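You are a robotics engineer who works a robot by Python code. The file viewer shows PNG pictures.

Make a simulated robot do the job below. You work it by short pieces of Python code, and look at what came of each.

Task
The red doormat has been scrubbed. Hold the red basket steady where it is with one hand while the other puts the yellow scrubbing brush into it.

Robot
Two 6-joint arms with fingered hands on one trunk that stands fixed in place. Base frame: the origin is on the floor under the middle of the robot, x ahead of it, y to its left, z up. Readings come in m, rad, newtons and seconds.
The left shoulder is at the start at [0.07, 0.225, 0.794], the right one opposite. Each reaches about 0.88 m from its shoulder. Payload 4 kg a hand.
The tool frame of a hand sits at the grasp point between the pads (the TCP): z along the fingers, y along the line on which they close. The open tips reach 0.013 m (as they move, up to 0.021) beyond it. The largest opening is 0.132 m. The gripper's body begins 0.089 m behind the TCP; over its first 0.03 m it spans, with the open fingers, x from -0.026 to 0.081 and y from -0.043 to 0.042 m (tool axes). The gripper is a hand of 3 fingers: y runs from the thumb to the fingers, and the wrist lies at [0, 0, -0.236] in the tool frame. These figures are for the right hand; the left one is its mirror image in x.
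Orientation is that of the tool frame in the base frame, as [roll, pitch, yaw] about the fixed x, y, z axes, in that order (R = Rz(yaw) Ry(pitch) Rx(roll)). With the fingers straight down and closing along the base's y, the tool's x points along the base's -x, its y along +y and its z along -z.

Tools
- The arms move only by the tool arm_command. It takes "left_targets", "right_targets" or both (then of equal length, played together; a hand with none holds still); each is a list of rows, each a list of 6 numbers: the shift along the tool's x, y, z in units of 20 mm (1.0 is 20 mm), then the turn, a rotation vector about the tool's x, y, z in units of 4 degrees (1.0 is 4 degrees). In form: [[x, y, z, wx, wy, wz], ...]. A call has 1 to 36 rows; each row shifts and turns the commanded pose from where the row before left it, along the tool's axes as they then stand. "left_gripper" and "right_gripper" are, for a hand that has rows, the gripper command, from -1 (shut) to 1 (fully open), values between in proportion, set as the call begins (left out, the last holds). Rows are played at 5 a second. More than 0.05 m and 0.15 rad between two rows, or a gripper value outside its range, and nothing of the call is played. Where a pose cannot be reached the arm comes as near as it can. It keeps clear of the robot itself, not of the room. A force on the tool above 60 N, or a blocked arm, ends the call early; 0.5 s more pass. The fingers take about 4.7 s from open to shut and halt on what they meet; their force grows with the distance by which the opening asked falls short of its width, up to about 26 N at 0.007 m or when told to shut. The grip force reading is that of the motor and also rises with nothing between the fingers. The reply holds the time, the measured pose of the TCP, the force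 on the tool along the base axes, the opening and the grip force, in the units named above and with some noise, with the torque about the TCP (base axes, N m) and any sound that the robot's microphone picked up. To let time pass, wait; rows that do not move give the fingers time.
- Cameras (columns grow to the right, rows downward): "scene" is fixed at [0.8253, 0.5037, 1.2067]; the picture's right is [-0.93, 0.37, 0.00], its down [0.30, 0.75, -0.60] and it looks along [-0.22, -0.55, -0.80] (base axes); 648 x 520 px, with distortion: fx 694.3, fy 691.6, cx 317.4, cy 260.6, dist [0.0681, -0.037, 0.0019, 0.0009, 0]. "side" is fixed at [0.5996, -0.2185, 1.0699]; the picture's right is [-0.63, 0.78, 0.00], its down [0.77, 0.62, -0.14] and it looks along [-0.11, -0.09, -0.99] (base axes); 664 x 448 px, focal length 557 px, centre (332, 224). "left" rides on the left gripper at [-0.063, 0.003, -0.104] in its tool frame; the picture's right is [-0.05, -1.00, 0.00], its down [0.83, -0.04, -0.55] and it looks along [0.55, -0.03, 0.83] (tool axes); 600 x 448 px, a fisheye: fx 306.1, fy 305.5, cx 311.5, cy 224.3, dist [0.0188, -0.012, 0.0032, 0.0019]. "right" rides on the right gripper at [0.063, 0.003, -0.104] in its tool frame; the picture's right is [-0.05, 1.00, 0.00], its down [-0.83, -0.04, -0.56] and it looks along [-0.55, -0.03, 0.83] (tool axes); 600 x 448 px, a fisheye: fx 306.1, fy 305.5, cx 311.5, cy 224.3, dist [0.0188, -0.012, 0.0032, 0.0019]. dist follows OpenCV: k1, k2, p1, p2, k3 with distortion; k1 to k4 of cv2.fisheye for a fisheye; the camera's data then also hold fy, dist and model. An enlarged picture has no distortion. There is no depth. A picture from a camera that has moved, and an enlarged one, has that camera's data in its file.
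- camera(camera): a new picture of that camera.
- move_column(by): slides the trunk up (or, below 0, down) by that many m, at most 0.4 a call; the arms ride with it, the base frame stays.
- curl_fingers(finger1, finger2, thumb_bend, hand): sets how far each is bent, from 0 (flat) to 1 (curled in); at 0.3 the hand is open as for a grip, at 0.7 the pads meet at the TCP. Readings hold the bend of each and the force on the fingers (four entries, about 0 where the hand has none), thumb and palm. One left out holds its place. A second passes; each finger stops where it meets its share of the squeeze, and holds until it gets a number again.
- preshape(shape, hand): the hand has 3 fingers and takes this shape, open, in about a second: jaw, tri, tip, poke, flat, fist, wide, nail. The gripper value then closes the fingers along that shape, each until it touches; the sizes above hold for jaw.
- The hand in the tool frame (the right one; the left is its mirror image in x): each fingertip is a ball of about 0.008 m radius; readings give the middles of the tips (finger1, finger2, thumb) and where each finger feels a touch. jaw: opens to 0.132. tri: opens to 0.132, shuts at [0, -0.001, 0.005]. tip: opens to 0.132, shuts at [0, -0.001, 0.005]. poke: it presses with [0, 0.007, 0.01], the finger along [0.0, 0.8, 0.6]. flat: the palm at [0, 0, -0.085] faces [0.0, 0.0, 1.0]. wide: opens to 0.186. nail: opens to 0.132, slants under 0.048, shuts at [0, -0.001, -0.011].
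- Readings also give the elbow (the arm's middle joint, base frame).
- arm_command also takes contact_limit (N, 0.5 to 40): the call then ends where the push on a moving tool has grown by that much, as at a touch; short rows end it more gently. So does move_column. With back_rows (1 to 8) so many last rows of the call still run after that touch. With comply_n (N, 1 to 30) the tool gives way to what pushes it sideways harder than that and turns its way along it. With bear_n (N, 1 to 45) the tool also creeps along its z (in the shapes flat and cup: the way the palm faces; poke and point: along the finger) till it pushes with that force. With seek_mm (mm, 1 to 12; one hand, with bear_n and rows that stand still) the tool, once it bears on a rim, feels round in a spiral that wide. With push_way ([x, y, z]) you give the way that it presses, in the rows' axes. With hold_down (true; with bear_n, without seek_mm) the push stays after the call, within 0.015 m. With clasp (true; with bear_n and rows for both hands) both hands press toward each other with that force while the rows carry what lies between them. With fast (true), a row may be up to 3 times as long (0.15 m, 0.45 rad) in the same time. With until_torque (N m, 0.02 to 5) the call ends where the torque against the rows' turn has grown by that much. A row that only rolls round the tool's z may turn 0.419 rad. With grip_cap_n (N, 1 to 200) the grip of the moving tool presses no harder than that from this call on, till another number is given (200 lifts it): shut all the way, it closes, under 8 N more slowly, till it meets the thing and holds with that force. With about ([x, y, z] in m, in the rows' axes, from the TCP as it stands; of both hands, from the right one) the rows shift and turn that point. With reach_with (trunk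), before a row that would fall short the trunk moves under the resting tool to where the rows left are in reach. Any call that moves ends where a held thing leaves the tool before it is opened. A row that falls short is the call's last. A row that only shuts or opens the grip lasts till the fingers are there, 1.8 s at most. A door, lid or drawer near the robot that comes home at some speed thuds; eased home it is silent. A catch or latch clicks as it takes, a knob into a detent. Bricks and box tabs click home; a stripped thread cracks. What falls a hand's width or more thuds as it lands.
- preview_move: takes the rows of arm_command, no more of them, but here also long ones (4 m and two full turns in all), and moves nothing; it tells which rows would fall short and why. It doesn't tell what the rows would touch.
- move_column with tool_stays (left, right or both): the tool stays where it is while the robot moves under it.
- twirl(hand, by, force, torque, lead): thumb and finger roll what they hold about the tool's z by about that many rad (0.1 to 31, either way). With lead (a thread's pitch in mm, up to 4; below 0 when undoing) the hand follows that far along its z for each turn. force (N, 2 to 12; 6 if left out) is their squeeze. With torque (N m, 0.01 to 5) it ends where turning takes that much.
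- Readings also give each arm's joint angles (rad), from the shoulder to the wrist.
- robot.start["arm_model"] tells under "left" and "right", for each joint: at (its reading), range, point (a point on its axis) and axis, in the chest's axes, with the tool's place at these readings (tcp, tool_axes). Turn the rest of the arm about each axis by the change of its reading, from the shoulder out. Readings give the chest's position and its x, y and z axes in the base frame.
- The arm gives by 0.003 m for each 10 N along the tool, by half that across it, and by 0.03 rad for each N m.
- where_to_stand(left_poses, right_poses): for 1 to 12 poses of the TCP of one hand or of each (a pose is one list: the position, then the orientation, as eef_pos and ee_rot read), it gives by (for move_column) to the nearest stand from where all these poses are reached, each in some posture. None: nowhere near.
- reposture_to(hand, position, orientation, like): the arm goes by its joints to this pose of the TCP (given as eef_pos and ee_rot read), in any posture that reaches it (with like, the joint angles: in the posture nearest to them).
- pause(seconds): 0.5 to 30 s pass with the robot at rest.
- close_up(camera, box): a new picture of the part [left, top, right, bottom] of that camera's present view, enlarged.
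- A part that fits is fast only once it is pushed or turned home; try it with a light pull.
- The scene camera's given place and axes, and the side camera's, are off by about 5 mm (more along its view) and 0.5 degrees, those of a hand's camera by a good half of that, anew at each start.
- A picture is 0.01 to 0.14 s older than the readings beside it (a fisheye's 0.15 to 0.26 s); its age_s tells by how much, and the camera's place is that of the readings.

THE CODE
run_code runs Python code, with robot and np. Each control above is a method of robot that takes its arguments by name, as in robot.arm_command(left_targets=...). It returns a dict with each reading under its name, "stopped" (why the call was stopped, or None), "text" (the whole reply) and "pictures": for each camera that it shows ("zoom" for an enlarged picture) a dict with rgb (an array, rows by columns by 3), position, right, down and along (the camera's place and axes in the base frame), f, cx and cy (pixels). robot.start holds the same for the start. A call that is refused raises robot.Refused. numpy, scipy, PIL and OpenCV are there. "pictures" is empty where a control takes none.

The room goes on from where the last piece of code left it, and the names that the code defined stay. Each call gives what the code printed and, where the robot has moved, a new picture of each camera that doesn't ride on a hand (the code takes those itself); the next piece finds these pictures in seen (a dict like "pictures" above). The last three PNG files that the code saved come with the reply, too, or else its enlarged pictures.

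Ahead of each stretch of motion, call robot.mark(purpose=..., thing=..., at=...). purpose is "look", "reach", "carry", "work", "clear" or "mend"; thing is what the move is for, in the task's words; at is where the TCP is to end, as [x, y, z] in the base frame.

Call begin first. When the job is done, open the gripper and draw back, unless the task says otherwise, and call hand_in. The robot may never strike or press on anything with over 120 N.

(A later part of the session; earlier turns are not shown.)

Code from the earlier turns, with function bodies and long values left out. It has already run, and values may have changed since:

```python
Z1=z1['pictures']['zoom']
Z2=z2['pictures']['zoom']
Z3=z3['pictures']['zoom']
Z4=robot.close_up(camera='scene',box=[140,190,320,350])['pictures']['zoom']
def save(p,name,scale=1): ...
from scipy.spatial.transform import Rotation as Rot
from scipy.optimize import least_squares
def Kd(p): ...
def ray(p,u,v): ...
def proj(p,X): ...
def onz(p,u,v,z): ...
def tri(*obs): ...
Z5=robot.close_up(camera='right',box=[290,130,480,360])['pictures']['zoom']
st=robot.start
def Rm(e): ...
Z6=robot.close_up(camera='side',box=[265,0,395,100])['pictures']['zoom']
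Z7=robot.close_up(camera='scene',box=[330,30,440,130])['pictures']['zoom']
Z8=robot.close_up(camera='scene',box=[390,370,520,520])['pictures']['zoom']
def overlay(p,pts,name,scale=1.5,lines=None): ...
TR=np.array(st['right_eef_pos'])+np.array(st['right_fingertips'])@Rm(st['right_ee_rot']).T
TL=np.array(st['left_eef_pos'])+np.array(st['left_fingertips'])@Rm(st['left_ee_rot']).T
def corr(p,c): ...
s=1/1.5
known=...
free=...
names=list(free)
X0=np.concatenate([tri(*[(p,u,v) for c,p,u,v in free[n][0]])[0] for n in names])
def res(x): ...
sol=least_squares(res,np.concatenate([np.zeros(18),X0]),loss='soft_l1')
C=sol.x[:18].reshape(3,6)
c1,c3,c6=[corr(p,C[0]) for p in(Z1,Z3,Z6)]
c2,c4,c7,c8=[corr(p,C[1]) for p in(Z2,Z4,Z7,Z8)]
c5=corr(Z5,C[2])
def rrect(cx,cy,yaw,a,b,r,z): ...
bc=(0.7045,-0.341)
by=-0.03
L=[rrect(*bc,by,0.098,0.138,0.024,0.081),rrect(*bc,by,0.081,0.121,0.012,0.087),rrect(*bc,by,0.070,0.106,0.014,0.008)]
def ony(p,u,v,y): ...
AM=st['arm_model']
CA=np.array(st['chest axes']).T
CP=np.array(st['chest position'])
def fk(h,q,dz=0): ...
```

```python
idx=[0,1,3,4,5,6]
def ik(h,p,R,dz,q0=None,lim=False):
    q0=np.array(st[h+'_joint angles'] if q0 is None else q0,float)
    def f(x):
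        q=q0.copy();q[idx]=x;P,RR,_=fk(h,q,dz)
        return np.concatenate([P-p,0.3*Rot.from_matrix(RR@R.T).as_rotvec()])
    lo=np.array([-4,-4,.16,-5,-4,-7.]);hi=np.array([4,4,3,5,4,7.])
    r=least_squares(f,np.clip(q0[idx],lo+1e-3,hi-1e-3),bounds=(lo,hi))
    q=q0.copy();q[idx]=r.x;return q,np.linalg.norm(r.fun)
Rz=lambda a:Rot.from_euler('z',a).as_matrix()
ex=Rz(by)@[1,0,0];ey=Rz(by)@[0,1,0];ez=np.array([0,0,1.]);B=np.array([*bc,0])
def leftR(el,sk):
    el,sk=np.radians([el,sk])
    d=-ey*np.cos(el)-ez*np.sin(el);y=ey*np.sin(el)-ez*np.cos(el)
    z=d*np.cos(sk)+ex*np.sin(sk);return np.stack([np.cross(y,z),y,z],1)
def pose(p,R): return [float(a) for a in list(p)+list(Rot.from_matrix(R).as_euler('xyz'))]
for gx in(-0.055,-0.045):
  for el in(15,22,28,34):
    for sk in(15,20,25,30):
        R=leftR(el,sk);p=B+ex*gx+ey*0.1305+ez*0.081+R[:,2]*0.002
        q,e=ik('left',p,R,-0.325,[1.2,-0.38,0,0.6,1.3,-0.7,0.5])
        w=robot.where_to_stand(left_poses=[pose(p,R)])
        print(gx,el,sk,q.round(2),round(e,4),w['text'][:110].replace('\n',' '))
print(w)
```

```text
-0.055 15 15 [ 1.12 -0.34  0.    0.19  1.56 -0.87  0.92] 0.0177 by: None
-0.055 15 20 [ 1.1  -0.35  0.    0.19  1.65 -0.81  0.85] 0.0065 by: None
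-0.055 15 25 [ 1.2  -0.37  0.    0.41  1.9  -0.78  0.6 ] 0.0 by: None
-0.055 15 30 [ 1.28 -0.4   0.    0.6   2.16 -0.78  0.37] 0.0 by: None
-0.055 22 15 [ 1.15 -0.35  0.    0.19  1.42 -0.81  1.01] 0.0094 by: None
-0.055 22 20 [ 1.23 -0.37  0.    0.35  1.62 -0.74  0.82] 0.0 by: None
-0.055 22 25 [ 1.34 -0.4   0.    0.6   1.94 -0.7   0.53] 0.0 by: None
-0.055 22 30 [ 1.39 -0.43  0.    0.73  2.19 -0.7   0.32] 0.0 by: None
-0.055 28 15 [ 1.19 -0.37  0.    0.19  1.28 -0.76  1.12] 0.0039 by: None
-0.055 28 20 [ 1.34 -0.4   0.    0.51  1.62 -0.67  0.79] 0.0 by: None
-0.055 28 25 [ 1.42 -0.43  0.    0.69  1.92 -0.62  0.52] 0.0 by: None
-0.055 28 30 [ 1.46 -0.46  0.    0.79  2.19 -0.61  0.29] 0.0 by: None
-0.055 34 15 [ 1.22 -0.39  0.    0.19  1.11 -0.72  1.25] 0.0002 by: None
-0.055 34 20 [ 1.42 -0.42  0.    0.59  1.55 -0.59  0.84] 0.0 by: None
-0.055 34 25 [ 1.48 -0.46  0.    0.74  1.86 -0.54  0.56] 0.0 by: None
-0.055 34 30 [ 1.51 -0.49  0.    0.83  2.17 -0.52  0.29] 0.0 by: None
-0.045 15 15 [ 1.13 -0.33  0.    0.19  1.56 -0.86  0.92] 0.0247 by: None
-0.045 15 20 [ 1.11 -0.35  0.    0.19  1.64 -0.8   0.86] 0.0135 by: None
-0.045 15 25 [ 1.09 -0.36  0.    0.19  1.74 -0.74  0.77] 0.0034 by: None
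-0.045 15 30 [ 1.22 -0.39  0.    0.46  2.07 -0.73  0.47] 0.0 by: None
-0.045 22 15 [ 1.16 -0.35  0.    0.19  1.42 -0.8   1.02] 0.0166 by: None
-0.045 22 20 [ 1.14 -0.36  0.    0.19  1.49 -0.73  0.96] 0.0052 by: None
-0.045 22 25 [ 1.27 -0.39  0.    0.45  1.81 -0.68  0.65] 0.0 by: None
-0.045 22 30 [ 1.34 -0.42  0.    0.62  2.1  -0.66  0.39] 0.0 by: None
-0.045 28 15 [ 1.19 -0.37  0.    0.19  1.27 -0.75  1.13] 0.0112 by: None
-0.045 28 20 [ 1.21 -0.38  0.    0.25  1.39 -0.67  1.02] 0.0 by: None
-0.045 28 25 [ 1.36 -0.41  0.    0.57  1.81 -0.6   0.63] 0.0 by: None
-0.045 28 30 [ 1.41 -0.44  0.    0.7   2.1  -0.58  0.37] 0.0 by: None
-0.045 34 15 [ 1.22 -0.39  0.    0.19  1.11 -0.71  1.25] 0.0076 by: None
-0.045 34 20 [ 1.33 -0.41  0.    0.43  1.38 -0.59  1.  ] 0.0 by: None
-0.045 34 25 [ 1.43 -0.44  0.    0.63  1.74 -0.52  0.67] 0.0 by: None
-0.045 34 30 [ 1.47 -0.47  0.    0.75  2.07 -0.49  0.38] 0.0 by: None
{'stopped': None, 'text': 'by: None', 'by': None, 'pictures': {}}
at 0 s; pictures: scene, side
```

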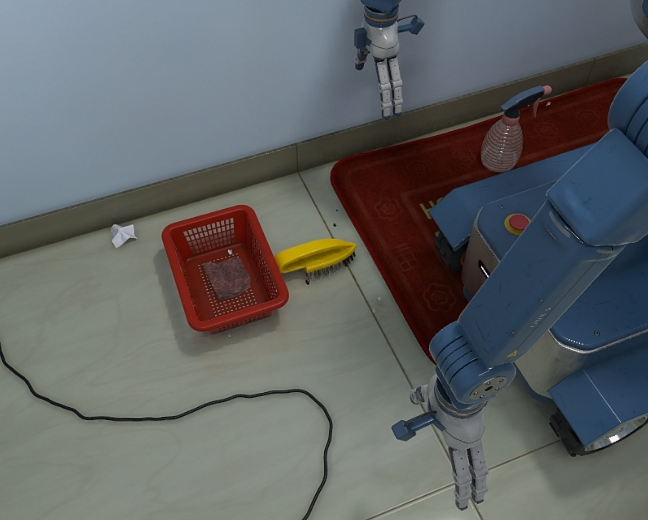

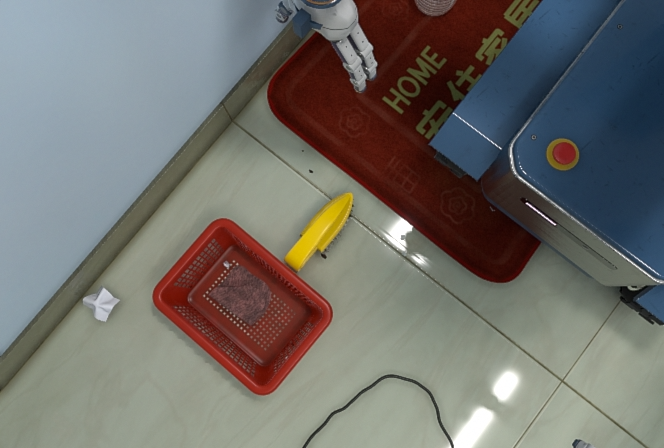

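```python
def row(p0,R0,p1,R1):
    return list(R0.T@(p1-p0)/0.02)+list(np.degrees(Rot.from_matrix(R0.T@R1).as_rotvec())/4)
pL0=np.array(st['left_eef_pos']);RL0=Rm(st['left_ee_rot']);pR0=np.array(st['right_eef_pos']);RR0=Rm(st['right_ee_rot'])
R=leftR(22,23);p=B+ex*-0.055+ey*0.1305+ez*0.081
print(robot.preview_move(left_targets=[row(pL0,RL0,p,R)])['text'])
for off in([0,0,0],[-.01,.01,0],[-.02,.02,0],[-.03,.03,0],[-.05,.05,0],[-.08,.08,0],[0,.02,0],[0,.05,0],[0,.1,0],[0,0,.02],[0,0,.05],[0,.02,.05],[0,.03,.1],[0,.03,.2],[0,0,.3]):
    q,e=ik('left',p+off,R,-0.325,[1.2,-0.38,0,0.6,1.3,-0.7,0.5])
    print(off,q.round(2),round(e,4),robot.where_to_stand(left_poses=[pose(p+off,R)])['text'])
Rd=np.diag([-1.,1,-1])
for P,RR in(([0.515,-0.323,0.064],Rd),([0.68,-0.345,0.07],Rz(1.54)@Rd),([0.69,-0.345,0.07],Rot.from_euler('y',-.14).as_matrix()@Rz(1.54)@Rd),([0.69,-0.345,0.07],Rot.from_euler('y',-.25).as_matrix()@Rz(1.54)@Rd),([0.69,-0.345,0.07],Rot.from_euler('y',-.14).as_matrix()@Rz(-1.6)@Rd)):
    q,e=ik('right',np.array(P),RR,-0.325,[1.8,0.2,0,1.0,0.3,0.7,1.5])
    print(P,q.round(2),round(e,4),robot.where_to_stand(right_poses=[pose(P,RR)])['text'])
```

```text
left hand would fall short: row 1 (row 1: the arm is stretched; short by 0.247 m and 0.611 rad; the last pose is in reach with the trunk moved by -0.3 m; with reach_with the robot looks for a place from which the rows are in reach)
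left fingertips at the last pose, as now bent (base frame): [[0.667, -0.181, 0.014], [0.645, -0.189, 0.01], [0.654, -0.24, 0.15]]
[0, 0, 0] [ 1.32 -0.39  0.    0.56  1.84 -0.72  0.61] 0.0 by: None
[-0.01, 0.01, 0] [ 1.4  -0.39  0.    0.72  1.96 -0.77  0.49] 0.0 by: None
[-0.02, 0.02, 0] [ 1.45 -0.39  0.    0.84  2.03 -0.81  0.41] 0.0 by: None
[-0.03, 0.03, 0] [ 1.5  -0.38  0.    0.94  2.08 -0.85  0.34] 0.0 by: -0.3
[-0.05, 0.05, 0] [ 1.56 -0.37  0.    1.11  2.15 -0.93  0.24] 0.0 by: -0.3
[-0.08, 0.08, 0] [ 1.63 -0.35  0.    1.32  2.21 -1.04  0.12] 0.0 by: -0.3
[0, 0.02, 0] [ 1.37 -0.36  0.    0.66  1.89 -0.77  0.55] 0.0 by: None
[0, 0.05, 0] [ 1.43 -0.32  0.    0.77  1.92 -0.83  0.48] 0.0 by: None
[0, 0.1, 0] [ 1.48 -0.24  0.    0.9   1.91 -0.91  0.42] 0.0 by: None
[0, 0, 0.02] [ 1.42 -0.4   0.    0.69  1.92 -0.74  0.56] 0.0 by: None
[0, 0, 0.05] [ 1.55 -0.42  0.    0.84  2.   -0.77  0.53] 0.0 by: None
[0, 0.02, 0.05] [ 1.58 -0.4   0.    0.9   2.01 -0.81  0.5 ] 0.0 by: -0.3
[0, 0.03, 0.1] [ 1.76 -0.41  0.    1.08  2.05 -0.87  0.5 ] 0.0 by: -0.3
[0, 0.03, 0.2] [ 2.04 -0.46  0.    1.27  2.06 -0.91  0.65] 0.0 by: -0.2
[0, 0, 0.3] [ 2.25 -0.54  0.    1.26  1.99 -0.89  0.91] 0.0 by: None
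[0.515, -0.323, 0.064] [2.02 0.29 0.   1.59 2.85 0.43 1.58] 0.0 by: -0.3
[0.68, -0.345, 0.07] [ 1.41  0.19  0.    0.19  3.17  1.21 -0.16] 0.0045 by: None
[0.69, -0.345, 0.07] [ 1.62  0.2   0.    0.63  3.17  0.85 -0.19] 0.0 by: None
[0.69, -0.345, 0.07] [ 1.73  0.22  0.    0.88  0.04 -0.6   2.92] 0.0 by: -0.3
[0.69, -0.345, 0.07] [ 1.62  0.2   0.    0.63  0.02 -0.85 -0.19] 0.0 by: None
at 0 s; pictures: scene, side
```

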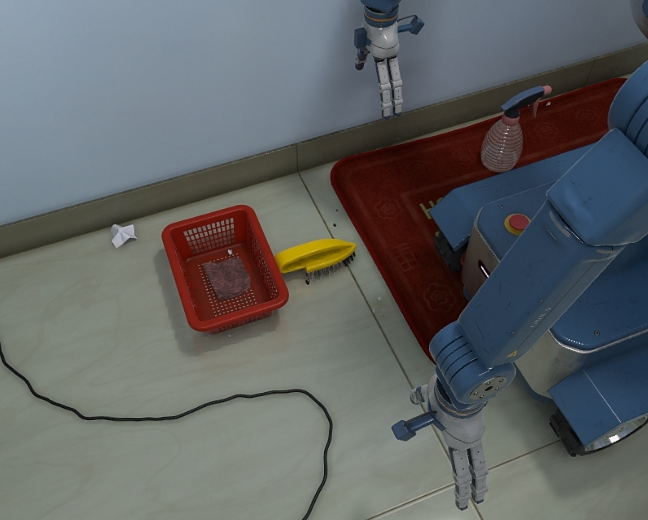

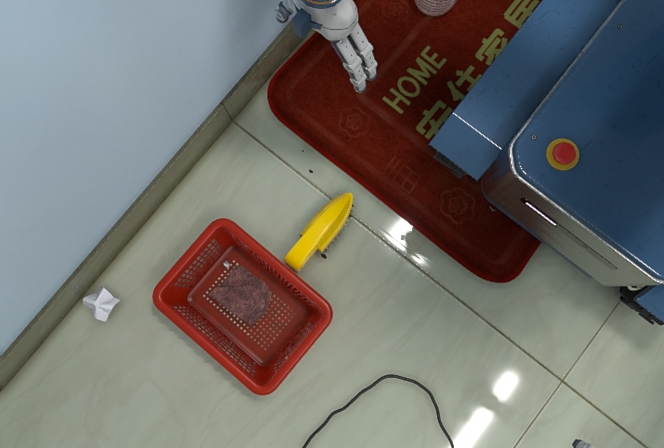

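```python
Rx=lambda a:Rot.from_euler('x',a).as_matrix()
Ry=lambda a:Rot.from_euler('y',a).as_matrix()
rad=np.radians
Rf=np.diag([1.,-1,-1])
Rpick=Rz(0.005)@Rx(rad(6))@Ry(rad(-5))@Rf
ppick=np.array([0.515,-0.323,0.065])
Rplace=Rz(rad(-77))@Rpick
pplace=np.array([0.693,-0.348,0.072])
qn=[1.7,0.2,0,1.2,0,-0.4,1.5]
phov=ppick-Rpick[:,2]*0.15
print(Rpick[:,2],Rplace[:,2],phov)
for n,P,RR,dz in(('hov0',phov,Rpick,0),('hov1',phov,Rpick,-.1),('hov2',phov,Rpick,-.2),('hov3',phov,Rpick,-.325),('pick',ppick,Rpick,-.325),('over',pplace+[0,0,.12],Rplace,-.325),('place',pplace,Rplace,-.325)):
    q,e=ik('right',P,RR,dz,qn);print(n,q.round(2),round(e,4))
qh,_=ik('right',phov,Rpick,0,qn);q0=np.array(st['right_joint angles'])
ext=np.array([[0,-.084,.005],[0,.082,.005],[.081,0,-.104],[-.05,0,-.11],[0,0,.013]])
for t in np.linspace(0,1,11):
    P,RR,pts=fk('right',q0+(qh-q0)*t);E=P+ext@RR.T
    print(round(t,1),P,RR[:,2],'min y',E[:,1].min().round(3),'min z',E[:,2].min().round(3),'elbow',pts[3])
```

```text
[ 0.0866  0.1046 -0.9907] [ 0.1214 -0.0609 -0.9907] [ 0.502  -0.3387  0.2136]
hov0 [ 1.51  0.31  0.    1.25  0.59 -0.26  0.69] 0.0
hov1 [ 1.84  0.39  0.    1.54  0.12 -0.24  1.07] 0.0
hov2 [ 2.15  0.47  0.    1.73 -0.36 -0.35  1.49] 0.0
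hov3 [ 2.49  0.53  0.    1.82 -0.51 -0.62  1.64] 0.0
pick [ 2.05  0.38  0.    1.65 -0.14 -0.33  1.35] 0.0
over [ 1.91  0.19  0.    0.81 -0.12 -0.97  2.79] 0.0
place [ 1.59  0.18  0.    0.56 -0.05 -0.9   2.76] 0.0
0.0 [ 0.3308 -0.451   0.3368] [ 0.0221 -0.0003 -0.9998] min y -0.535 min z 0.324 elbow [ 0.132  -0.5426  0.8094]
0.1 [ 0.3509 -0.4895  0.3327] [ 0.068  -0.0979 -0.9929] min y -0.571 min z 0.319 elbow [ 0.1599 -0.5346  0.8252]
0.2 [ 0.3752 -0.5181  0.331 ] [ 0.1193 -0.1697 -0.9783] min y -0.59 min z 0.309 elbow [ 0.1897 -0.523   0.836 ]
0.3 [ 0.4027 -0.5351  0.3292] [ 0.1721 -0.2118 -0.962 ] min y -0.591 min z 0.302 elbow [ 0.2204 -0.5078  0.8414]
0.4 [ 0.4317 -0.5395  0.3251] [ 0.2206 -0.2232 -0.9495] min y -0.588 min z 0.296 elbow [ 0.2508 -0.4894  0.8413]
0.5 [ 0.4597 -0.5311  0.3172] [ 0.2579 -0.2054 -0.9441] min y -0.589 min z 0.29 elbow [ 0.2799 -0.4679  0.8359]
0.6 [ 0.4841 -0.5107  0.3045] [ 0.2768 -0.163  -0.947 ] min y -0.571 min z 0.28 elbow [ 0.3068 -0.4435  0.8255]
0.7 [ 0.5025 -0.4793  0.2867] [ 0.2715 -0.1026 -0.957 ] min y -0.536 min z 0.268 elbow [ 0.3305 -0.4165  0.8106]
0.8 [ 0.5125 -0.4387  0.2648] [ 0.2381 -0.0322 -0.9707] min y -0.503 min z 0.25 elbow [ 0.3501 -0.3874  0.7917]
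0.9 [ 0.5127 -0.3911  0.2398] [ 0.1758  0.0397 -0.9836] min y -0.468 min z 0.227 elbow [ 0.365  -0.3563  0.7697]
1.0 [ 0.502  -0.3387  0.2136] [ 0.0866  0.1046 -0.9907] min y -0.42 min z 0.2 elbow [ 0.3747 -0.3237  0.7456]
at 0 s; pictures: none, as the robot has not moved
```

```python
from scipy.spatial.transform import Slerp
def ease(n,r=3):
    v=np.ones(n)
    for i in range(min(r,n//2)): v[i]=v[-1-i]=(i+1)/(r+1)
    return np.cumsum(v)/v.sum()
def slerp(Ra,Rb,t): return Rot.from_rotvec(Rot.from_matrix(Rb@Ra.T).as_rotvec()*t).as_matrix()@Ra
def line(pa,Ra,pb,Rb,n,r=3): return [(pa+(pb-pa)*t,slerp(Ra,Rb,t)) for t in ease(n,r)]
def rows(p0,R0,path):
    out=[]
    for p,R in path: out.append([float(a) for a in row(p0,R0,p,R)]);p0,R0=p,R
    return out
def mx(r): r=np.array(r);return round(np.linalg.norm(r[:,:3],axis=1).max()*.02,4),round(rad(np.linalg.norm(r[:,3:],axis=1).max()*4),3)
orth=lambda R:Rot.from_matrix(R).as_matrix()
Pm,Rmod,_=fk('right',q0);dR=RR0@orth(Rmod).T;dP=pR0-Pm
qh,_=ik('right',phov-dP,dR.T@Rpick,0,qn);print(qh)
N=27
def rpath(pert=np.zeros(3),show=False):
    path=[];q=q0.copy()
    for t in ease(N):
        P=pR0+(phov-pR0)*t;q[4:]=q0[4:]+(qh[4:]-q0[4:])*t
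        def f(x):
            qq=q.copy();qq[[0,1,3]]=x;return fk('right',qq)[0]+dP-P
        q[[0,1,3]]=least_squares(f,q[[0,1,3]]).x
        _,R,pts=fk('right',q);R=Rot.from_rotvec(pert*np.sin(np.pi*t)).as_matrix()@dR@orth(R)
        if show: print(round(t,2),q.round(2),R[:,2].round(2),pts[3].round(3))
        path.append((P,R))
    path[-1]=(phov,Rpick)
    return path
pathR=rpath(show=True)
RLg=leftR(22,22);pLg=B+ex*-0.055+ey*0.1305+ez*0.081+RLg[:,2]*0.002
pLpre=pLg-RLg[:,2]*0.05
pLmid=pL0+(pLpre-pL0)*.48;RLmid=slerp(RL0,RLg,.48)
print(ik('left',pLmid,RLmid,0,[1.3,-.1,0,.8,1.3,-.5,.8]),ik('left',pLmid,RLmid,-.325,[1.3,-.1,0,.8,1.3,-.5,.8]))
rL=rows(pL0,RL0,line(pL0,RL0,pLmid,RLmid,N));rR=rows(pR0,RR0,pathR);print(mx(rL),mx(rR))
print(robot.preview_move(left_targets=rL,right_targets=rR)['text'])
# probe rows: bend the wrist back, which only the wanted posture can do
probe=line(phov,Rpick,phov+[-.08,0,.05],Ry(.6)@Rf,8,0)
for pert in([0,0,0],[0,.015,0],[0,-.015,0],[0,.04,0],[0,-.04,0],[0,.1,0],[0,-.1,0]):
    print(pert,robot.preview_move(right_targets=rows(pR0,RR0,rpath(np.array(pert,float))+probe))['text'].split('\n')[0])
```

```text
[ 1.5455  0.3259  0.      1.3146  0.7225 -0.216   0.5389]
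0.01 [2.31 1.41 0.   1.96 1.29 0.73 2.15] [ 0.01  0.01 -1.  ] [ 0.129 -0.543  0.807]
0.03 [2.32 1.43 0.   1.96 1.28 0.71 2.11] [ 0.04  0.03 -1.  ] [ 0.123 -0.545  0.802]
0.06 [2.33 1.47 0.   1.95 1.26 0.68 2.06] [ 0.08  0.05 -1.  ] [ 0.113 -0.546  0.793]
0.1 [2.34 1.53 0.   1.94 1.24 0.64 1.99] [ 0.14  0.09 -0.99] [ 0.099 -0.548  0.78 ]
0.15 [2.35 1.6  0.   1.93 1.22 0.6  1.93] [ 0.2   0.12 -0.97] [ 0.084 -0.548  0.765]
0.19 [2.37 1.68 0.   1.92 1.19 0.56 1.86] [ 0.26  0.16 -0.95] [ 0.068 -0.546  0.748]
0.23 [2.39 1.75 0.   1.9  1.17 0.52 1.79] [ 0.33  0.18 -0.93] [ 0.051 -0.542  0.73 ]
0.27 [2.4  1.84 0.   1.89 1.14 0.48 1.72] [ 0.39  0.2  -0.9 ] [ 0.035 -0.536  0.71 ]
0.31 [2.42 1.92 0.   1.87 1.12 0.44 1.66] [ 0.46  0.22 -0.86] [ 0.019 -0.528  0.69 ]
0.35 [2.45 2.01 0.   1.85 1.1  0.4  1.59] [ 0.52  0.22 -0.82] [ 0.005 -0.517  0.669]
0.4 [2.47 2.1  0.   1.83 1.07 0.36 1.52] [ 0.58  0.22 -0.78] [-0.008 -0.504  0.648]
0.44 [2.49 2.18 0.   1.81 1.05 0.32 1.45] [ 0.64  0.21 -0.74] [-0.018 -0.489  0.628]
0.48 [2.52 2.27 0.   1.78 1.02 0.28 1.39] [ 0.69  0.2  -0.7 ] [-0.027 -0.473  0.608]
0.52 [2.54 2.35 0.   1.76 1.   0.24 1.32] [ 0.73  0.18 -0.66] [-0.033 -0.455  0.59 ]
0.56 [2.57 2.42 0.   1.73 0.98 0.2  1.25] [ 0.77  0.15 -0.62] [-0.037 -0.437  0.573]
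0.6 [2.59 2.5  0.   1.7  0.95 0.16 1.18] [ 0.81  0.13 -0.58] [-0.039 -0.419  0.558]
0.65 [2.62 2.56 0.   1.67 0.93 0.12 1.11] [ 0.83  0.09 -0.54] [-0.039 -0.401  0.544]
0.69 [2.65 2.63 0.   1.63 0.9  0.08 1.05] [ 0.86  0.06 -0.51] [-0.037 -0.384  0.531]
0.73 [2.67 2.69 0.   1.6  0.88 0.04 0.98] [ 0.88  0.03 -0.48] [-0.034 -0.367  0.521]
0.77 [2.7  2.74 0.   1.56 0.85 0.   0.91] [ 0.89 -0.   -0.45] [-0.029 -0.351  0.511]
0.81 [ 2.73  2.79  0.    1.52  0.83 -0.04  0.84] [ 0.9  -0.03 -0.43] [-0.023 -0.336  0.503]
0.85 [ 2.76  2.84  0.    1.48  0.81 -0.08  0.78] [ 0.91 -0.06 -0.41] [-0.016 -0.322  0.496]
0.9 [ 2.79  2.88  0.    1.44  0.78 -0.12  0.71] [ 0.92 -0.09 -0.39] [-0.008 -0.31   0.49 ]
0.94 [ 2.83  2.91  0.    1.39  0.76 -0.16  0.64] [ 0.92 -0.12 -0.37] [ 0.001 -0.298  0.485]
0.97 [ 2.85  2.94  0.    1.35  0.74 -0.19  0.59] [ 0.92 -0.14 -0.35] [ 0.008 -0.29   0.482]
0.99 [ 2.87  2.96  0.    1.33  0.73 -0.21  0.56] [ 0.93 -0.15 -0.35] [ 0.012 -0.285  0.48 ]
1.0 [ 2.87  2.96  0.    1.31  0.72 -0.22  0.54] [ 0.93 -0.15 -0.34] [ 0.015 -0.283  0.479]
(array([ 1.2377, -0.1098,  0.    ,  0.7038,  1.0993, -0.5614,  0.8061]), np.float64(2.060608051784326e-11)) (array([ 2.2253, -0.1833,  0.    ,  1.5762,  1.1432, -0.6967,  0.8962]), np.float64(3.4952334383771575e-13))
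(np.float64(0.009), np.float64(0.025)) (np.float64(0.0096), np.float64(2.756))
right hand would fall short: row 8, 9, 10, 11, 12, 13, 14, 15, 16, 17, 18, 19, 20, 21, 22, 23, 24, 25, 26, 27 (row 8: joint 6 at its end (1 is at the shoulder); short by 0.009 m and 0.07 rad; another posture of the arm reaches the last pose; with reach_with the robot looks for a place from which the rows are in reach)
left fingertips at the last pose, as now bent (base frame): [[0.598, 0.098, 0.164], [0.575, 0.095, 0.161], [0.593, -0.028, 0.244]]
right fingertips at the last pose, as now bent (base frame): [[0.515, -0.412, 0.205], [0.491, -0.412, 0.203], [0.502, -0.264, 0.221]]
[0, 0, 0] right hand would fall short: row 8, 9, 10, 11, 12, 13, 14, 15, 16, 17, 18, 19, 20, 21, 22, 23, 24, 25, 26, 27, 28, 29, 30, 31, 32, 33, 34 (row 8: joint 6 at its end (1 is at the shoulder); short by 0.009 m and 0.07 rad; another posture of the arm reaches the last pose; with reach_with the robot looks for a place from which the rows are in reach)
[0, 0.015, 0] right hand would fall short: row 8, 9, 10, 11, 12, 13, 14, 15, 16, 17, 18, 19, 20, 21, 22, 23, 24, 25, 26, 27, 28, 29, 30, 31, 32, 33, 34, 35 (row 8: joint 6 at its end (1 is at the shoulder); short by 0.008 m and 0.052 rad; another posture of the arm reaches the last pose; with reach_with the robot looks for a place from which the rows are in reach)
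[0, -0.015, 0] right hand would fall short: row 8, 9, 10, 11, 12, 13, 14, 15, 16, 17, 18, 19, 20, 21, 22, 23, 24, 25, 26, 27, 28, 29, 30, 31, 32, 33, 34, 35 (row 8: joint 6 at its end (1 is at the shoulder); short by 0.009 m and 0.07 rad; another posture of the arm reaches the last pose; with reach_with the robot looks for a place from which the rows are in reach)
[0, 0.04, 0] right hand would fall short: row 8, 9, 10, 11, 12, 13, 14, 15, 16, 17, 18, 19, 20, 21, 22, 23, 24, 25, 26, 27, 28, 29, 30, 31, 32, 33, 34 (row 8: the arm can't take that pose from this posture; short by 0.008 m and 0.052 rad; another posture of the arm reaches the last pose; with reach_with the robot looks for a place from which the rows are in reach)
[0, -0.04, 0] right hand would fall short: row 8, 9, 10, 11, 12, 13, 14, 15, 16, 17, 18, 19, 20, 21, 22, 23, 24, 25, 26, 27, 28, 29, 30, 31, 32, 33, 34, 35 (row 8: joint 6 at its end (1 is at the shoulder); short by 0.01 m and 0.07 rad; another posture of the arm reaches the last pose; with reach_with the robot looks for a place from which the rows are in reach)
[0, 0.1, 0] right hand would fall short: row 8, 9, 10, 11, 12, 13, 14, 15, 16, 17, 18, 19, 20, 21, 22, 23, 24, 25, 26, 27, 28, 29, 30, 31, 32 (row 8: the arm can't take that pose from this posture; short by 0.007 m and 0.052 rad; another posture of the arm reaches the last pose; with reach_with the robot looks for a place from which the rows are in reach)
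[0, -0.1, 0] right hand would fall short: row 8, 9, 10, 11, 12, 13, 14, 15, 16, 17, 18, 19, 20, 21, 22, 23, 24, 25, 26, 27, 28, 29, 30, 31, 32, 33, 34, 35 (row 8: joint 6 at its end (1 is at the shoulder); short by 0.011 m and 0.087 rad; another posture of the arm reaches the last pose; with reach_with the robot looks for a place from which the rows are in reach)
at 0 s; pictures: scene, side
```

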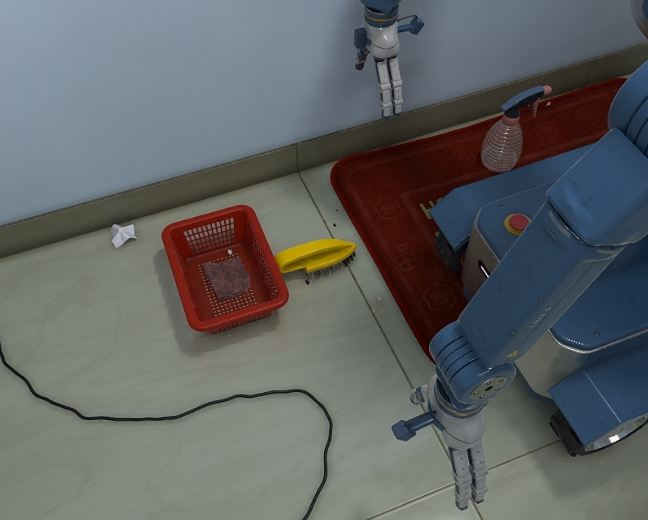

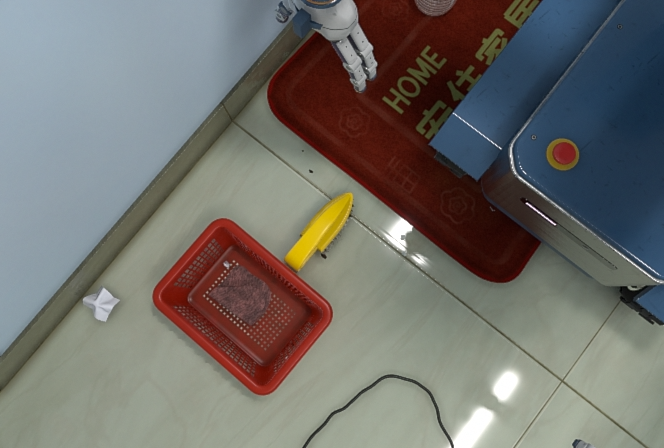

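```python
tiltv=Rot.from_matrix(Rpick@(Rz(np.pi)@RR0).T).as_rotvec()
def rpose(t,b):
    w=np.sin(np.pi*t**1.5)
    return pR0+(phov-pR0)*t,Rot.from_rotvec(np.array([b[0],b[1],0])*w).as_matrix()@Rot.from_rotvec(tiltv*t).as_matrix()@Rz(np.pi*t)@RR0
def track(b,ts):
    q=q0.copy();Q=[]
    for t in ts:
        P,R=rpose(t,b);q,e=ik('right',P-dP,dR.T@R,0,q);Q.append(q)
    return np.array(Q)
ts=ease(N)
for t,q in zip(ts,track([0,0],ts)): print(round(t,2),q.round(2),(q[5]*np.array([np.cos(q[4]),np.sin(q[4])])).round(2))
```

```text
0.01 [2.28 1.34 0.   1.96 1.32 0.69 2.15] [0.17 0.67]
0.03 [2.23 1.27 0.   1.95 1.34 0.62 2.12] [0.14 0.6 ]
0.06 [2.17 1.19 0.   1.93 1.37 0.54 2.06] [0.11 0.53]
0.1 [2.12 1.1  0.   1.92 1.4  0.45 1.97] [0.08 0.45]
0.15 [2.07 1.02 0.   1.9  1.43 0.39 1.87] [0.05 0.38]
0.19 [2.03 0.96 0.   1.88 1.46 0.33 1.76] [0.04 0.33]
0.23 [1.99 0.9  0.   1.85 1.49 0.28 1.65] [0.02 0.28]
0.27 [1.96 0.85 0.   1.83 1.53 0.23 1.52] [0.01 0.23]
0.31 [1.93 0.8  0.   1.81 1.58 0.19 1.38] [-0.    0.19]
0.35 [1.9  0.76 0.   1.79 1.65 0.16 1.22] [-0.01  0.16]
0.4 [1.87 0.72 0.   1.76 1.74 0.13 1.03] [-0.02  0.13]
0.44 [1.84 0.68 0.   1.74 1.88 0.1  0.8 ] [-0.03  0.1 ]
0.48 [1.82 0.64 0.   1.71 2.08 0.08 0.49] [-0.04  0.07]
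0.52 [1.8  0.61 0.   1.69 2.39 0.06 0.09] [-0.05  0.04]
0.56 [ 1.77  0.58  0.    1.66  2.78  0.06 -0.4 ] [-0.06  0.02]
0.6 [ 1.75  0.55  0.    1.63  3.15  0.06 -0.87] [-0.06 -0.  ]
0.65 [ 1.73  0.52  0.    1.6   3.41  0.08 -1.24] [-0.07 -0.02]
0.69 [ 1.71  0.49  0.    1.57  3.58  0.09 -1.51] [-0.08 -0.04]
0.73 [ 1.69  0.46  0.    1.54  3.69  0.11 -1.73] [-0.09 -0.06]
0.77 [ 1.66  0.44  0.    1.51  3.76  0.12 -1.9 ] [-0.1  -0.07]
0.81 [ 1.64  0.42  0.    1.48  3.81  0.14 -2.06] [-0.11 -0.09]
0.85 [ 1.62  0.4   0.    1.44  3.83  0.16 -2.19] [-0.12 -0.1 ]
0.9 [ 1.6   0.37  0.    1.41  3.85  0.17 -2.32] [-0.13 -0.11]
0.94 [ 1.58  0.35  0.    1.37  3.86  0.19 -2.44] [-0.14 -0.13]
0.97 [ 1.56  0.34  0.    1.34  3.87  0.2  -2.52] [-0.15 -0.13]
0.99 [ 1.55  0.33  0.    1.32  3.87  0.21 -2.58] [-0.16 -0.14]
1.0 [ 1.55  0.33  0.    1.32  3.87  0.22 -2.6 ] [-0.16 -0.14]
at 0 s; pictures: none, as the robot has not moved
```

```python
for b in (0,-.015,-.025,-.035,-.045,-.055,-.07,-.09,-.12):
    Q=track([0,b],np.linspace(0.02,1,60));V=Q[:,5:6]*np.stack([np.cos(Q[:,4]),np.sin(Q[:,4])],1)
    i=np.argmin(np.linalg.norm(V,axis=1))
    path=[rpose(t,[0,b]) for t in ts]
    print(b,V[i].round(3),mx(rows(pR0,RR0,path)),robot.preview_move(right_targets=rows(pR0,RR0,path+probe))['text'].split('\n')[0][:200])
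```

```text
0 [-0.057  0.018] (np.float64(0.0096), np.float64(0.131)) right hand would fall short: row 16, 17, 18, 19, 20, 22, 24, 27, 28, 29, 30, 31, 32, 33, 34, 35 (row 16: joint 4 at its end (1 is at the shoulder); short by 0.011 m and 0.14 rad; another posture of th
-0.015 [-0.036  0.012] (np.float64(0.0096), np.float64(0.131)) right hand would fall short: row 16, 17, 18, 19, 20, 22, 24, 26, 28, 29, 30, 31, 32, 33, 34, 35 (row 16: joint 4 at its end (1 is at the shoulder); short by 0.011 m and 0.14 rad; another posture of th
-0.025 [-0.021  0.008] (np.float64(0.0096), np.float64(0.131)) right hand would fall short: row 16, 17, 18, 19, 20, 22, 24, 26, 28, 29, 30, 31, 32, 33, 34, 35 (row 16: joint 4 at its end (1 is at the shoulder); short by 0.011 m and 0.14 rad; another posture of th
-0.035 [-0.007  0.003] (np.float64(0.0096), np.float64(0.131)) right hand would fall short: row 16, 17, 18, 19, 20, 21, 22, 24, 26, 28, 29, 30, 31, 32, 33, 34, 35 (row 16: joint 4 at its end (1 is at the shoulder); short by 0.011 m and 0.14 rad; another posture o
-0.045 [ 0.007 -0.001] (np.float64(0.0096), np.float64(0.131)) right hand would fall short: row 16, 17, 18, 19, 20, 21, 22, 23, 24, 26, 28, 29, 30, 31, 32, 33, 34, 35 (row 16: joint 4 at its end (1 is at the shoulder); short by 0.011 m and 0.14 rad; another postu
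-0.055 [ 0.021 -0.006] (np.float64(0.0096), np.float64(0.131)) every row is in reach
-0.07 [ 0.043 -0.004] (np.float64(0.0096), np.float64(0.132)) right hand would fall short: row 15 (row 15: the arm can't take that pose from this posture; short by 0.008 m and 0.122 rad; another posture of the arm reaches the last pose; with reach_with the robot
-0.09 [ 0.071 -0.004] (np.float64(0.0096), np.float64(0.132)) right hand would fall short: row 18, 21, 23, 25, 28, 29, 30, 31, 32, 33, 34, 35 (row 18: joint 6 at its end (1 is at the shoulder); short by 0.007 m and 0.07 rad; another posture of the arm reaches th
-0.12 [0.106 0.014] (np.float64(0.0096), np.float64(0.132)) right hand would fall short: row 21, 23, 24, 26, 28, 29, 30, 31, 32, 33, 34, 35 (row 21: joint 6 at its end (1 is at the shoulder); short by 0.006 m and 0.07 rad; another posture of the arm reaches th
at 0 s; pictures: scene, side
```

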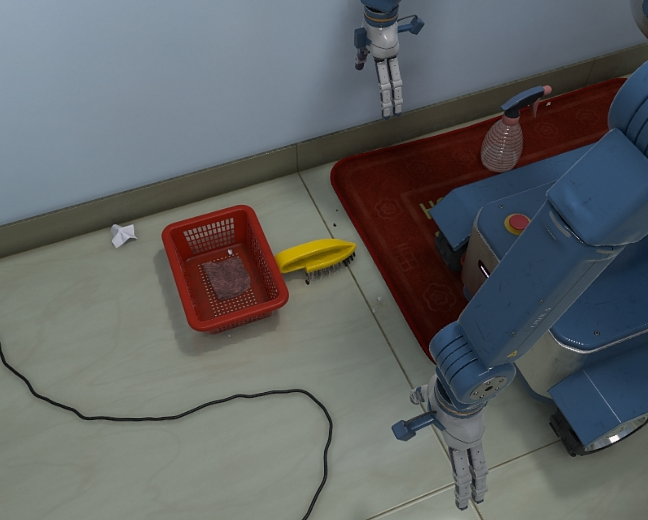

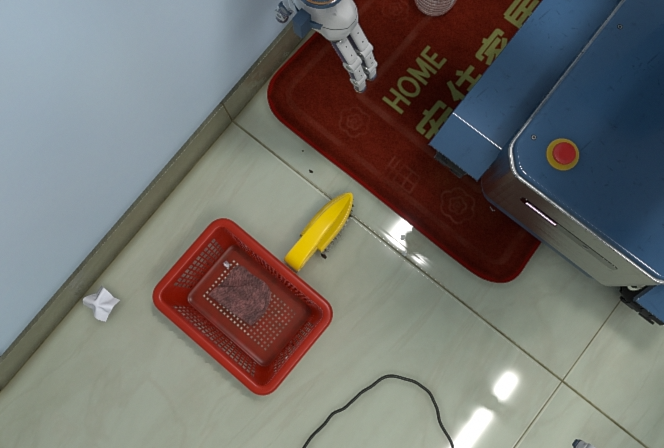

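```python
tm=0.38;n=14
qm=track([0,0],np.linspace(0.02,tm,12))[-1]
for t in np.linspace(0,1,7):
    P,RR,pts=fk('right',qm+(qh-qm)*t);E=P+ext@RR.T
    print(round(t,1),P+dP,RR[:,2],'min y',E[:,1].min().round(3),'min z',E[:,2].min().round(3),'elbow',pts[3])
rR=rows(pR0,RR0,[rpose(tm*t,[0,0]) for t in ease(n)]);rL=rows(pL0,RL0,line(pL0,RL0,pLmid,RLmid,n));print(mx(rL),mx(rR),pLmid)
print(robot.preview_move(left_targets=rL,right_targets=rR)['text'])
```

```text
0.0 [ 0.3996 -0.4082  0.2863] [ 0.0554  0.0405 -0.9976] min y -0.488 min z 0.279 elbow [ 0.3076 -0.4405  0.8377]
0.2 [ 0.428  -0.4151  0.2765] [ 0.109   0.0113 -0.994 ] min y -0.497 min z 0.269 elbow [ 0.3232 -0.4238  0.8279]
0.3 [ 0.4535 -0.4125  0.2666] [ 0.1498  0.0077 -0.9887] min y -0.492 min z 0.256 elbow [ 0.3373 -0.4062  0.8162]
0.5 [ 0.4746 -0.4016  0.2555] [ 0.1721  0.0236 -0.9848] min y -0.472 min z 0.244 elbow [ 0.3497 -0.3878  0.8028]
0.7 [ 0.49   -0.3844  0.243 ] [ 0.1724  0.051  -0.9837] min y -0.449 min z 0.232 elbow [ 0.3601 -0.3687  0.7881]
0.8 [ 0.4991 -0.3627  0.2289] [ 0.1502  0.081  -0.9853] min y -0.44 min z 0.22 elbow [ 0.3684 -0.3489  0.7721]
1.0 [ 0.502  -0.3387  0.2136] [ 0.1077  0.1047 -0.9887] min y -0.42 min z 0.206 elbow [ 0.3744 -0.3285  0.7553]
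(np.float64(0.0197), np.float64(0.054)) (np.float64(0.008), np.float64(0.109)) [0.5893 0.0366 0.2052]
every row is in reach
left fingertips at the last pose, as now bent (base frame): [[0.598, 0.098, 0.164], [0.575, 0.095, 0.161], [0.594, -0.028, 0.244]]
right fingertips at the last pose, as now bent (base frame): [[0.326, -0.392, 0.281], [0.335, -0.37, 0.282], [0.469, -0.436, 0.286]]
at 0 s; pictures: scene, side
```

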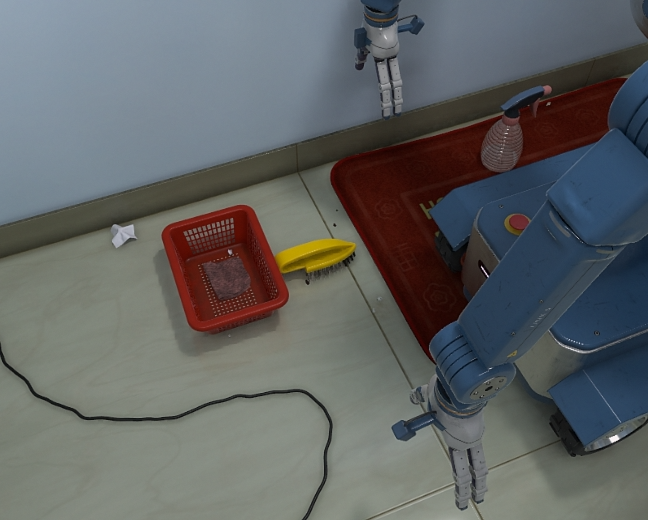

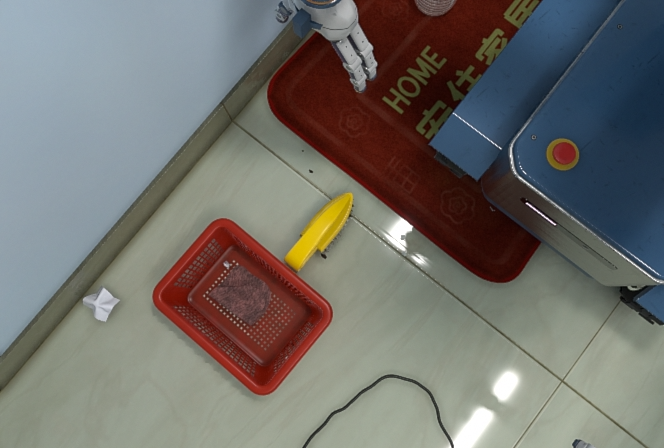

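```python
def show(r):
    print('t',r['time'],'stopped',r['stopped'],'chest',r.get('chest position'),r.get('trunk travel left (down, up)'))
    for h in('left','right'):
        print(h,*[(k,r.get(h+'_'+k)) for k in('eef_pos','ee_rot','ft_force','opening','gripper_force','finger forces','joint angles')])
robot.mark(purpose='reach',thing='red basket',at=[float(a) for a in pLg])
r=robot.arm_command(left_targets=rL,right_targets=rR,left_gripper=-0.2,right_gripper=-0.05);show(r)
if r['stopped'] is None:
    robot.mark(purpose='reach',thing='yellow scrubbing brush',at=[float(a) for a in ppick])
    r=robot.reposture_to(hand='right',position=pose(phov,Rpick)[:3],orientation=pose(phov,Rpick)[3:],like=[float(a) for a in qh]);show(r)
    print(r['text'])
```

```text
t 3.9 stopped None chest [0.0151, -0.0002, 0.7926] [-0.327, 0.513]
left ('eef_pos', [0.5884, 0.0375, 0.2064]) ('ee_rot', [-2.574, 0.108, -3.014]) ('ft_force', [1.0, 0.3, 0.5]) ('opening', 0.0532) ('gripper_force', 0.0) ('finger forces', [0.0, 0.0, 0.1, 0.0, 0.1, 0.1]) ('joint angles', [1.312, -0.115, 0.0, 0.836, 1.197, -0.534, 0.693])
right ('eef_pos', [0.3999, -0.4075, 0.2886]) ('ee_rot', [-3.135, 0.06, -1.949]) ('ft_force', [-0.2, 0.6, -0.4]) ('opening', 0.0621) ('gripper_force', 0.1) ('finger forces', [0.0, 0.0, 0.0, 0.0, 0.1, 0.0]) ('joint angles', [1.892, 0.74, 0.0, 1.768, 1.855, 0.148, 0.946])
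t 6.5 stopped None chest [0.0152, -0.0002, 0.7926] [-0.327, 0.513]
left ('eef_pos', [0.5886, 0.0375, 0.2064]) ('ee_rot', [-2.574, 0.108, -3.014]) ('ft_force', [-0.9, -0.9, 0.1]) ('opening', 0.0532) ('gripper_force', 0.1) ('finger forces', [0.0, 0.0, 0.1, 0.0, 0.0, 0.1]) ('joint angles', [1.312, -0.115, 0.0, 0.834, 1.197, -0.534, 0.695])
right ('eef_pos', [0.5025, -0.3394, 0.2153]) ('ee_rot', [-3.038, -0.078, -0.004]) ('ft_force', [1.3, -0.5, 0.6]) ('opening', 0.0622) ('gripper_force', 0.2) ('finger forces', [0.0, 0.0, 0.1, 0.1, 0.0, 0.1]) ('joint angles', [1.552, 0.325, 0.0, 1.306, 0.63, -0.23, 0.634])
time: 6.5
left_eef_pos: [0.5886, 0.0375, 0.2064]
left_ee_rot: [-2.574, 0.108, -3.014]
left_ft_force: [-0.9, -0.9, 0.1]
left_ft_torque: [0.02, -0.04, 0.01]
left_opening: 0.0532
left_gripper_force: 0.1
left_shape: jaw
left_bend: [0.54, 0.54, 0.54]
left_finger forces: [0.0, 0.0, 0.1, 0.0, 0.0, 0.1]
left_fingertips: [[-0.0111, 0.0352, 0.0057], [0.0116, 0.0344, 0.0057], [-0.0005, -0.0356, 0.0036]]
left_joint angles: [1.312, -0.115, 0.0, 0.834, 1.197, -0.534, 0.695]
left_elbow: [0.3698, 0.1885, 0.6816]
right_eef_pos: [0.5025, -0.3394, 0.2153]
right_ee_rot: [-3.038, -0.078, -0.004]
right_ft_force: [1.3, -0.5, 0.6]
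right_ft_torque: [-0.02, 0.03, 0.01]
right_opening: 0.0622
right_gripper_force: 0.2
right_shape: jaw
right_bend: [0.51, 0.51, 0.51]
right_finger forces: [0.0, 0.0, 0.1, 0.1, 0.0, 0.1]
right_fingertips: [[0.0116, 0.0393, 0.0055], [-0.0123, 0.0386, 0.0055], [0.0003, -0.0398, 0.0039]]
right_joint angles: [1.552, 0.325, 0.0, 1.306, 0.63, -0.23, 0.634]
right_elbow: [0.3732, -0.3279, 0.7581]
trunk travel left (down, up): [-0.327, 0.513]
chest position: [0.0152, -0.0002, 0.7926]
chest axes: [[0.9998, -0.0003, -0.0192], [0.0003, 1.0, 0.0], [0.0192, 0.0, 0.9998]]
at 6 s; pictures: scene, side
```

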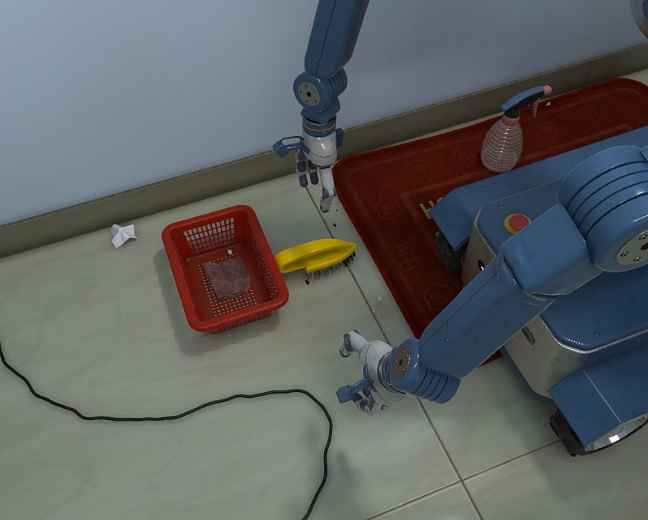

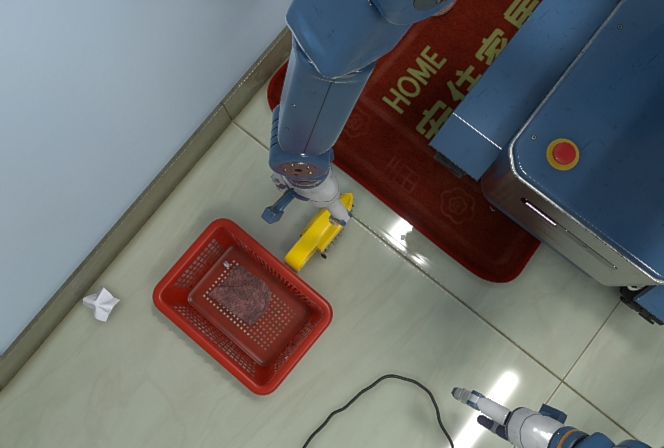

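```python
robot.mark(purpose='reach',thing='red basket',at=[float(a) for a in pLg])
r=robot.move_column(by=-0.322,tool_stays='both');show(r)
PL=robot.camera(camera='left')['pictures']['left'];PR=robot.camera(camera='right')['pictures']['right']
L=[rrect(*bc,by,0.100,0.140,0.024,0.079),rrect(*bc,by,0.082,0.122,0.012,0.086)]
H=[np.array([[.49,-.336,.07],[.52,-.3375,.073],[.575,-.338,.07],[.575,-.3073,.07],[.52,-.310,.073],[.49,-.3114,.07]])]
overlay(PL,[pLg],'a.png',lines=L+H);overlay(PR,[ppick],'b.png',lines=L+H)
```

```text
t 11.7 stopped None chest [0.0084, 0.0001, 0.4742] [-0.005, 0.835]
left ('eef_pos', [0.5907, 0.0372, 0.2079]) ('ee_rot', [-2.568, 0.113, -3.007]) ('ft_force', [0.5, -0.2, 0.4]) ('opening', 0.0532) ('gripper_force', 0.2) ('finger forces', [0.0, 0.0, 0.0, 0.0, 0.0, 0.1]) ('joint angles', [2.271, -0.192, 0.0, 1.641, 1.192, -0.691, 0.843])
right ('eef_pos', [0.5017, -0.3375, 0.2156]) ('ee_rot', [-3.035, -0.084, -0.007]) ('ft_force', [0.5, 0.0, -0.1]) ('opening', 0.0622) ('gripper_force', 0.1) ('finger forces', [0.0, 0.0, 0.1, 0.1, 0.1, 0.1]) ('joint angles', [2.539, 0.569, 0.0, 1.873, -0.592, -0.606, 1.705])
at 12 s; pictures: scene, side, a.png, b.png
```

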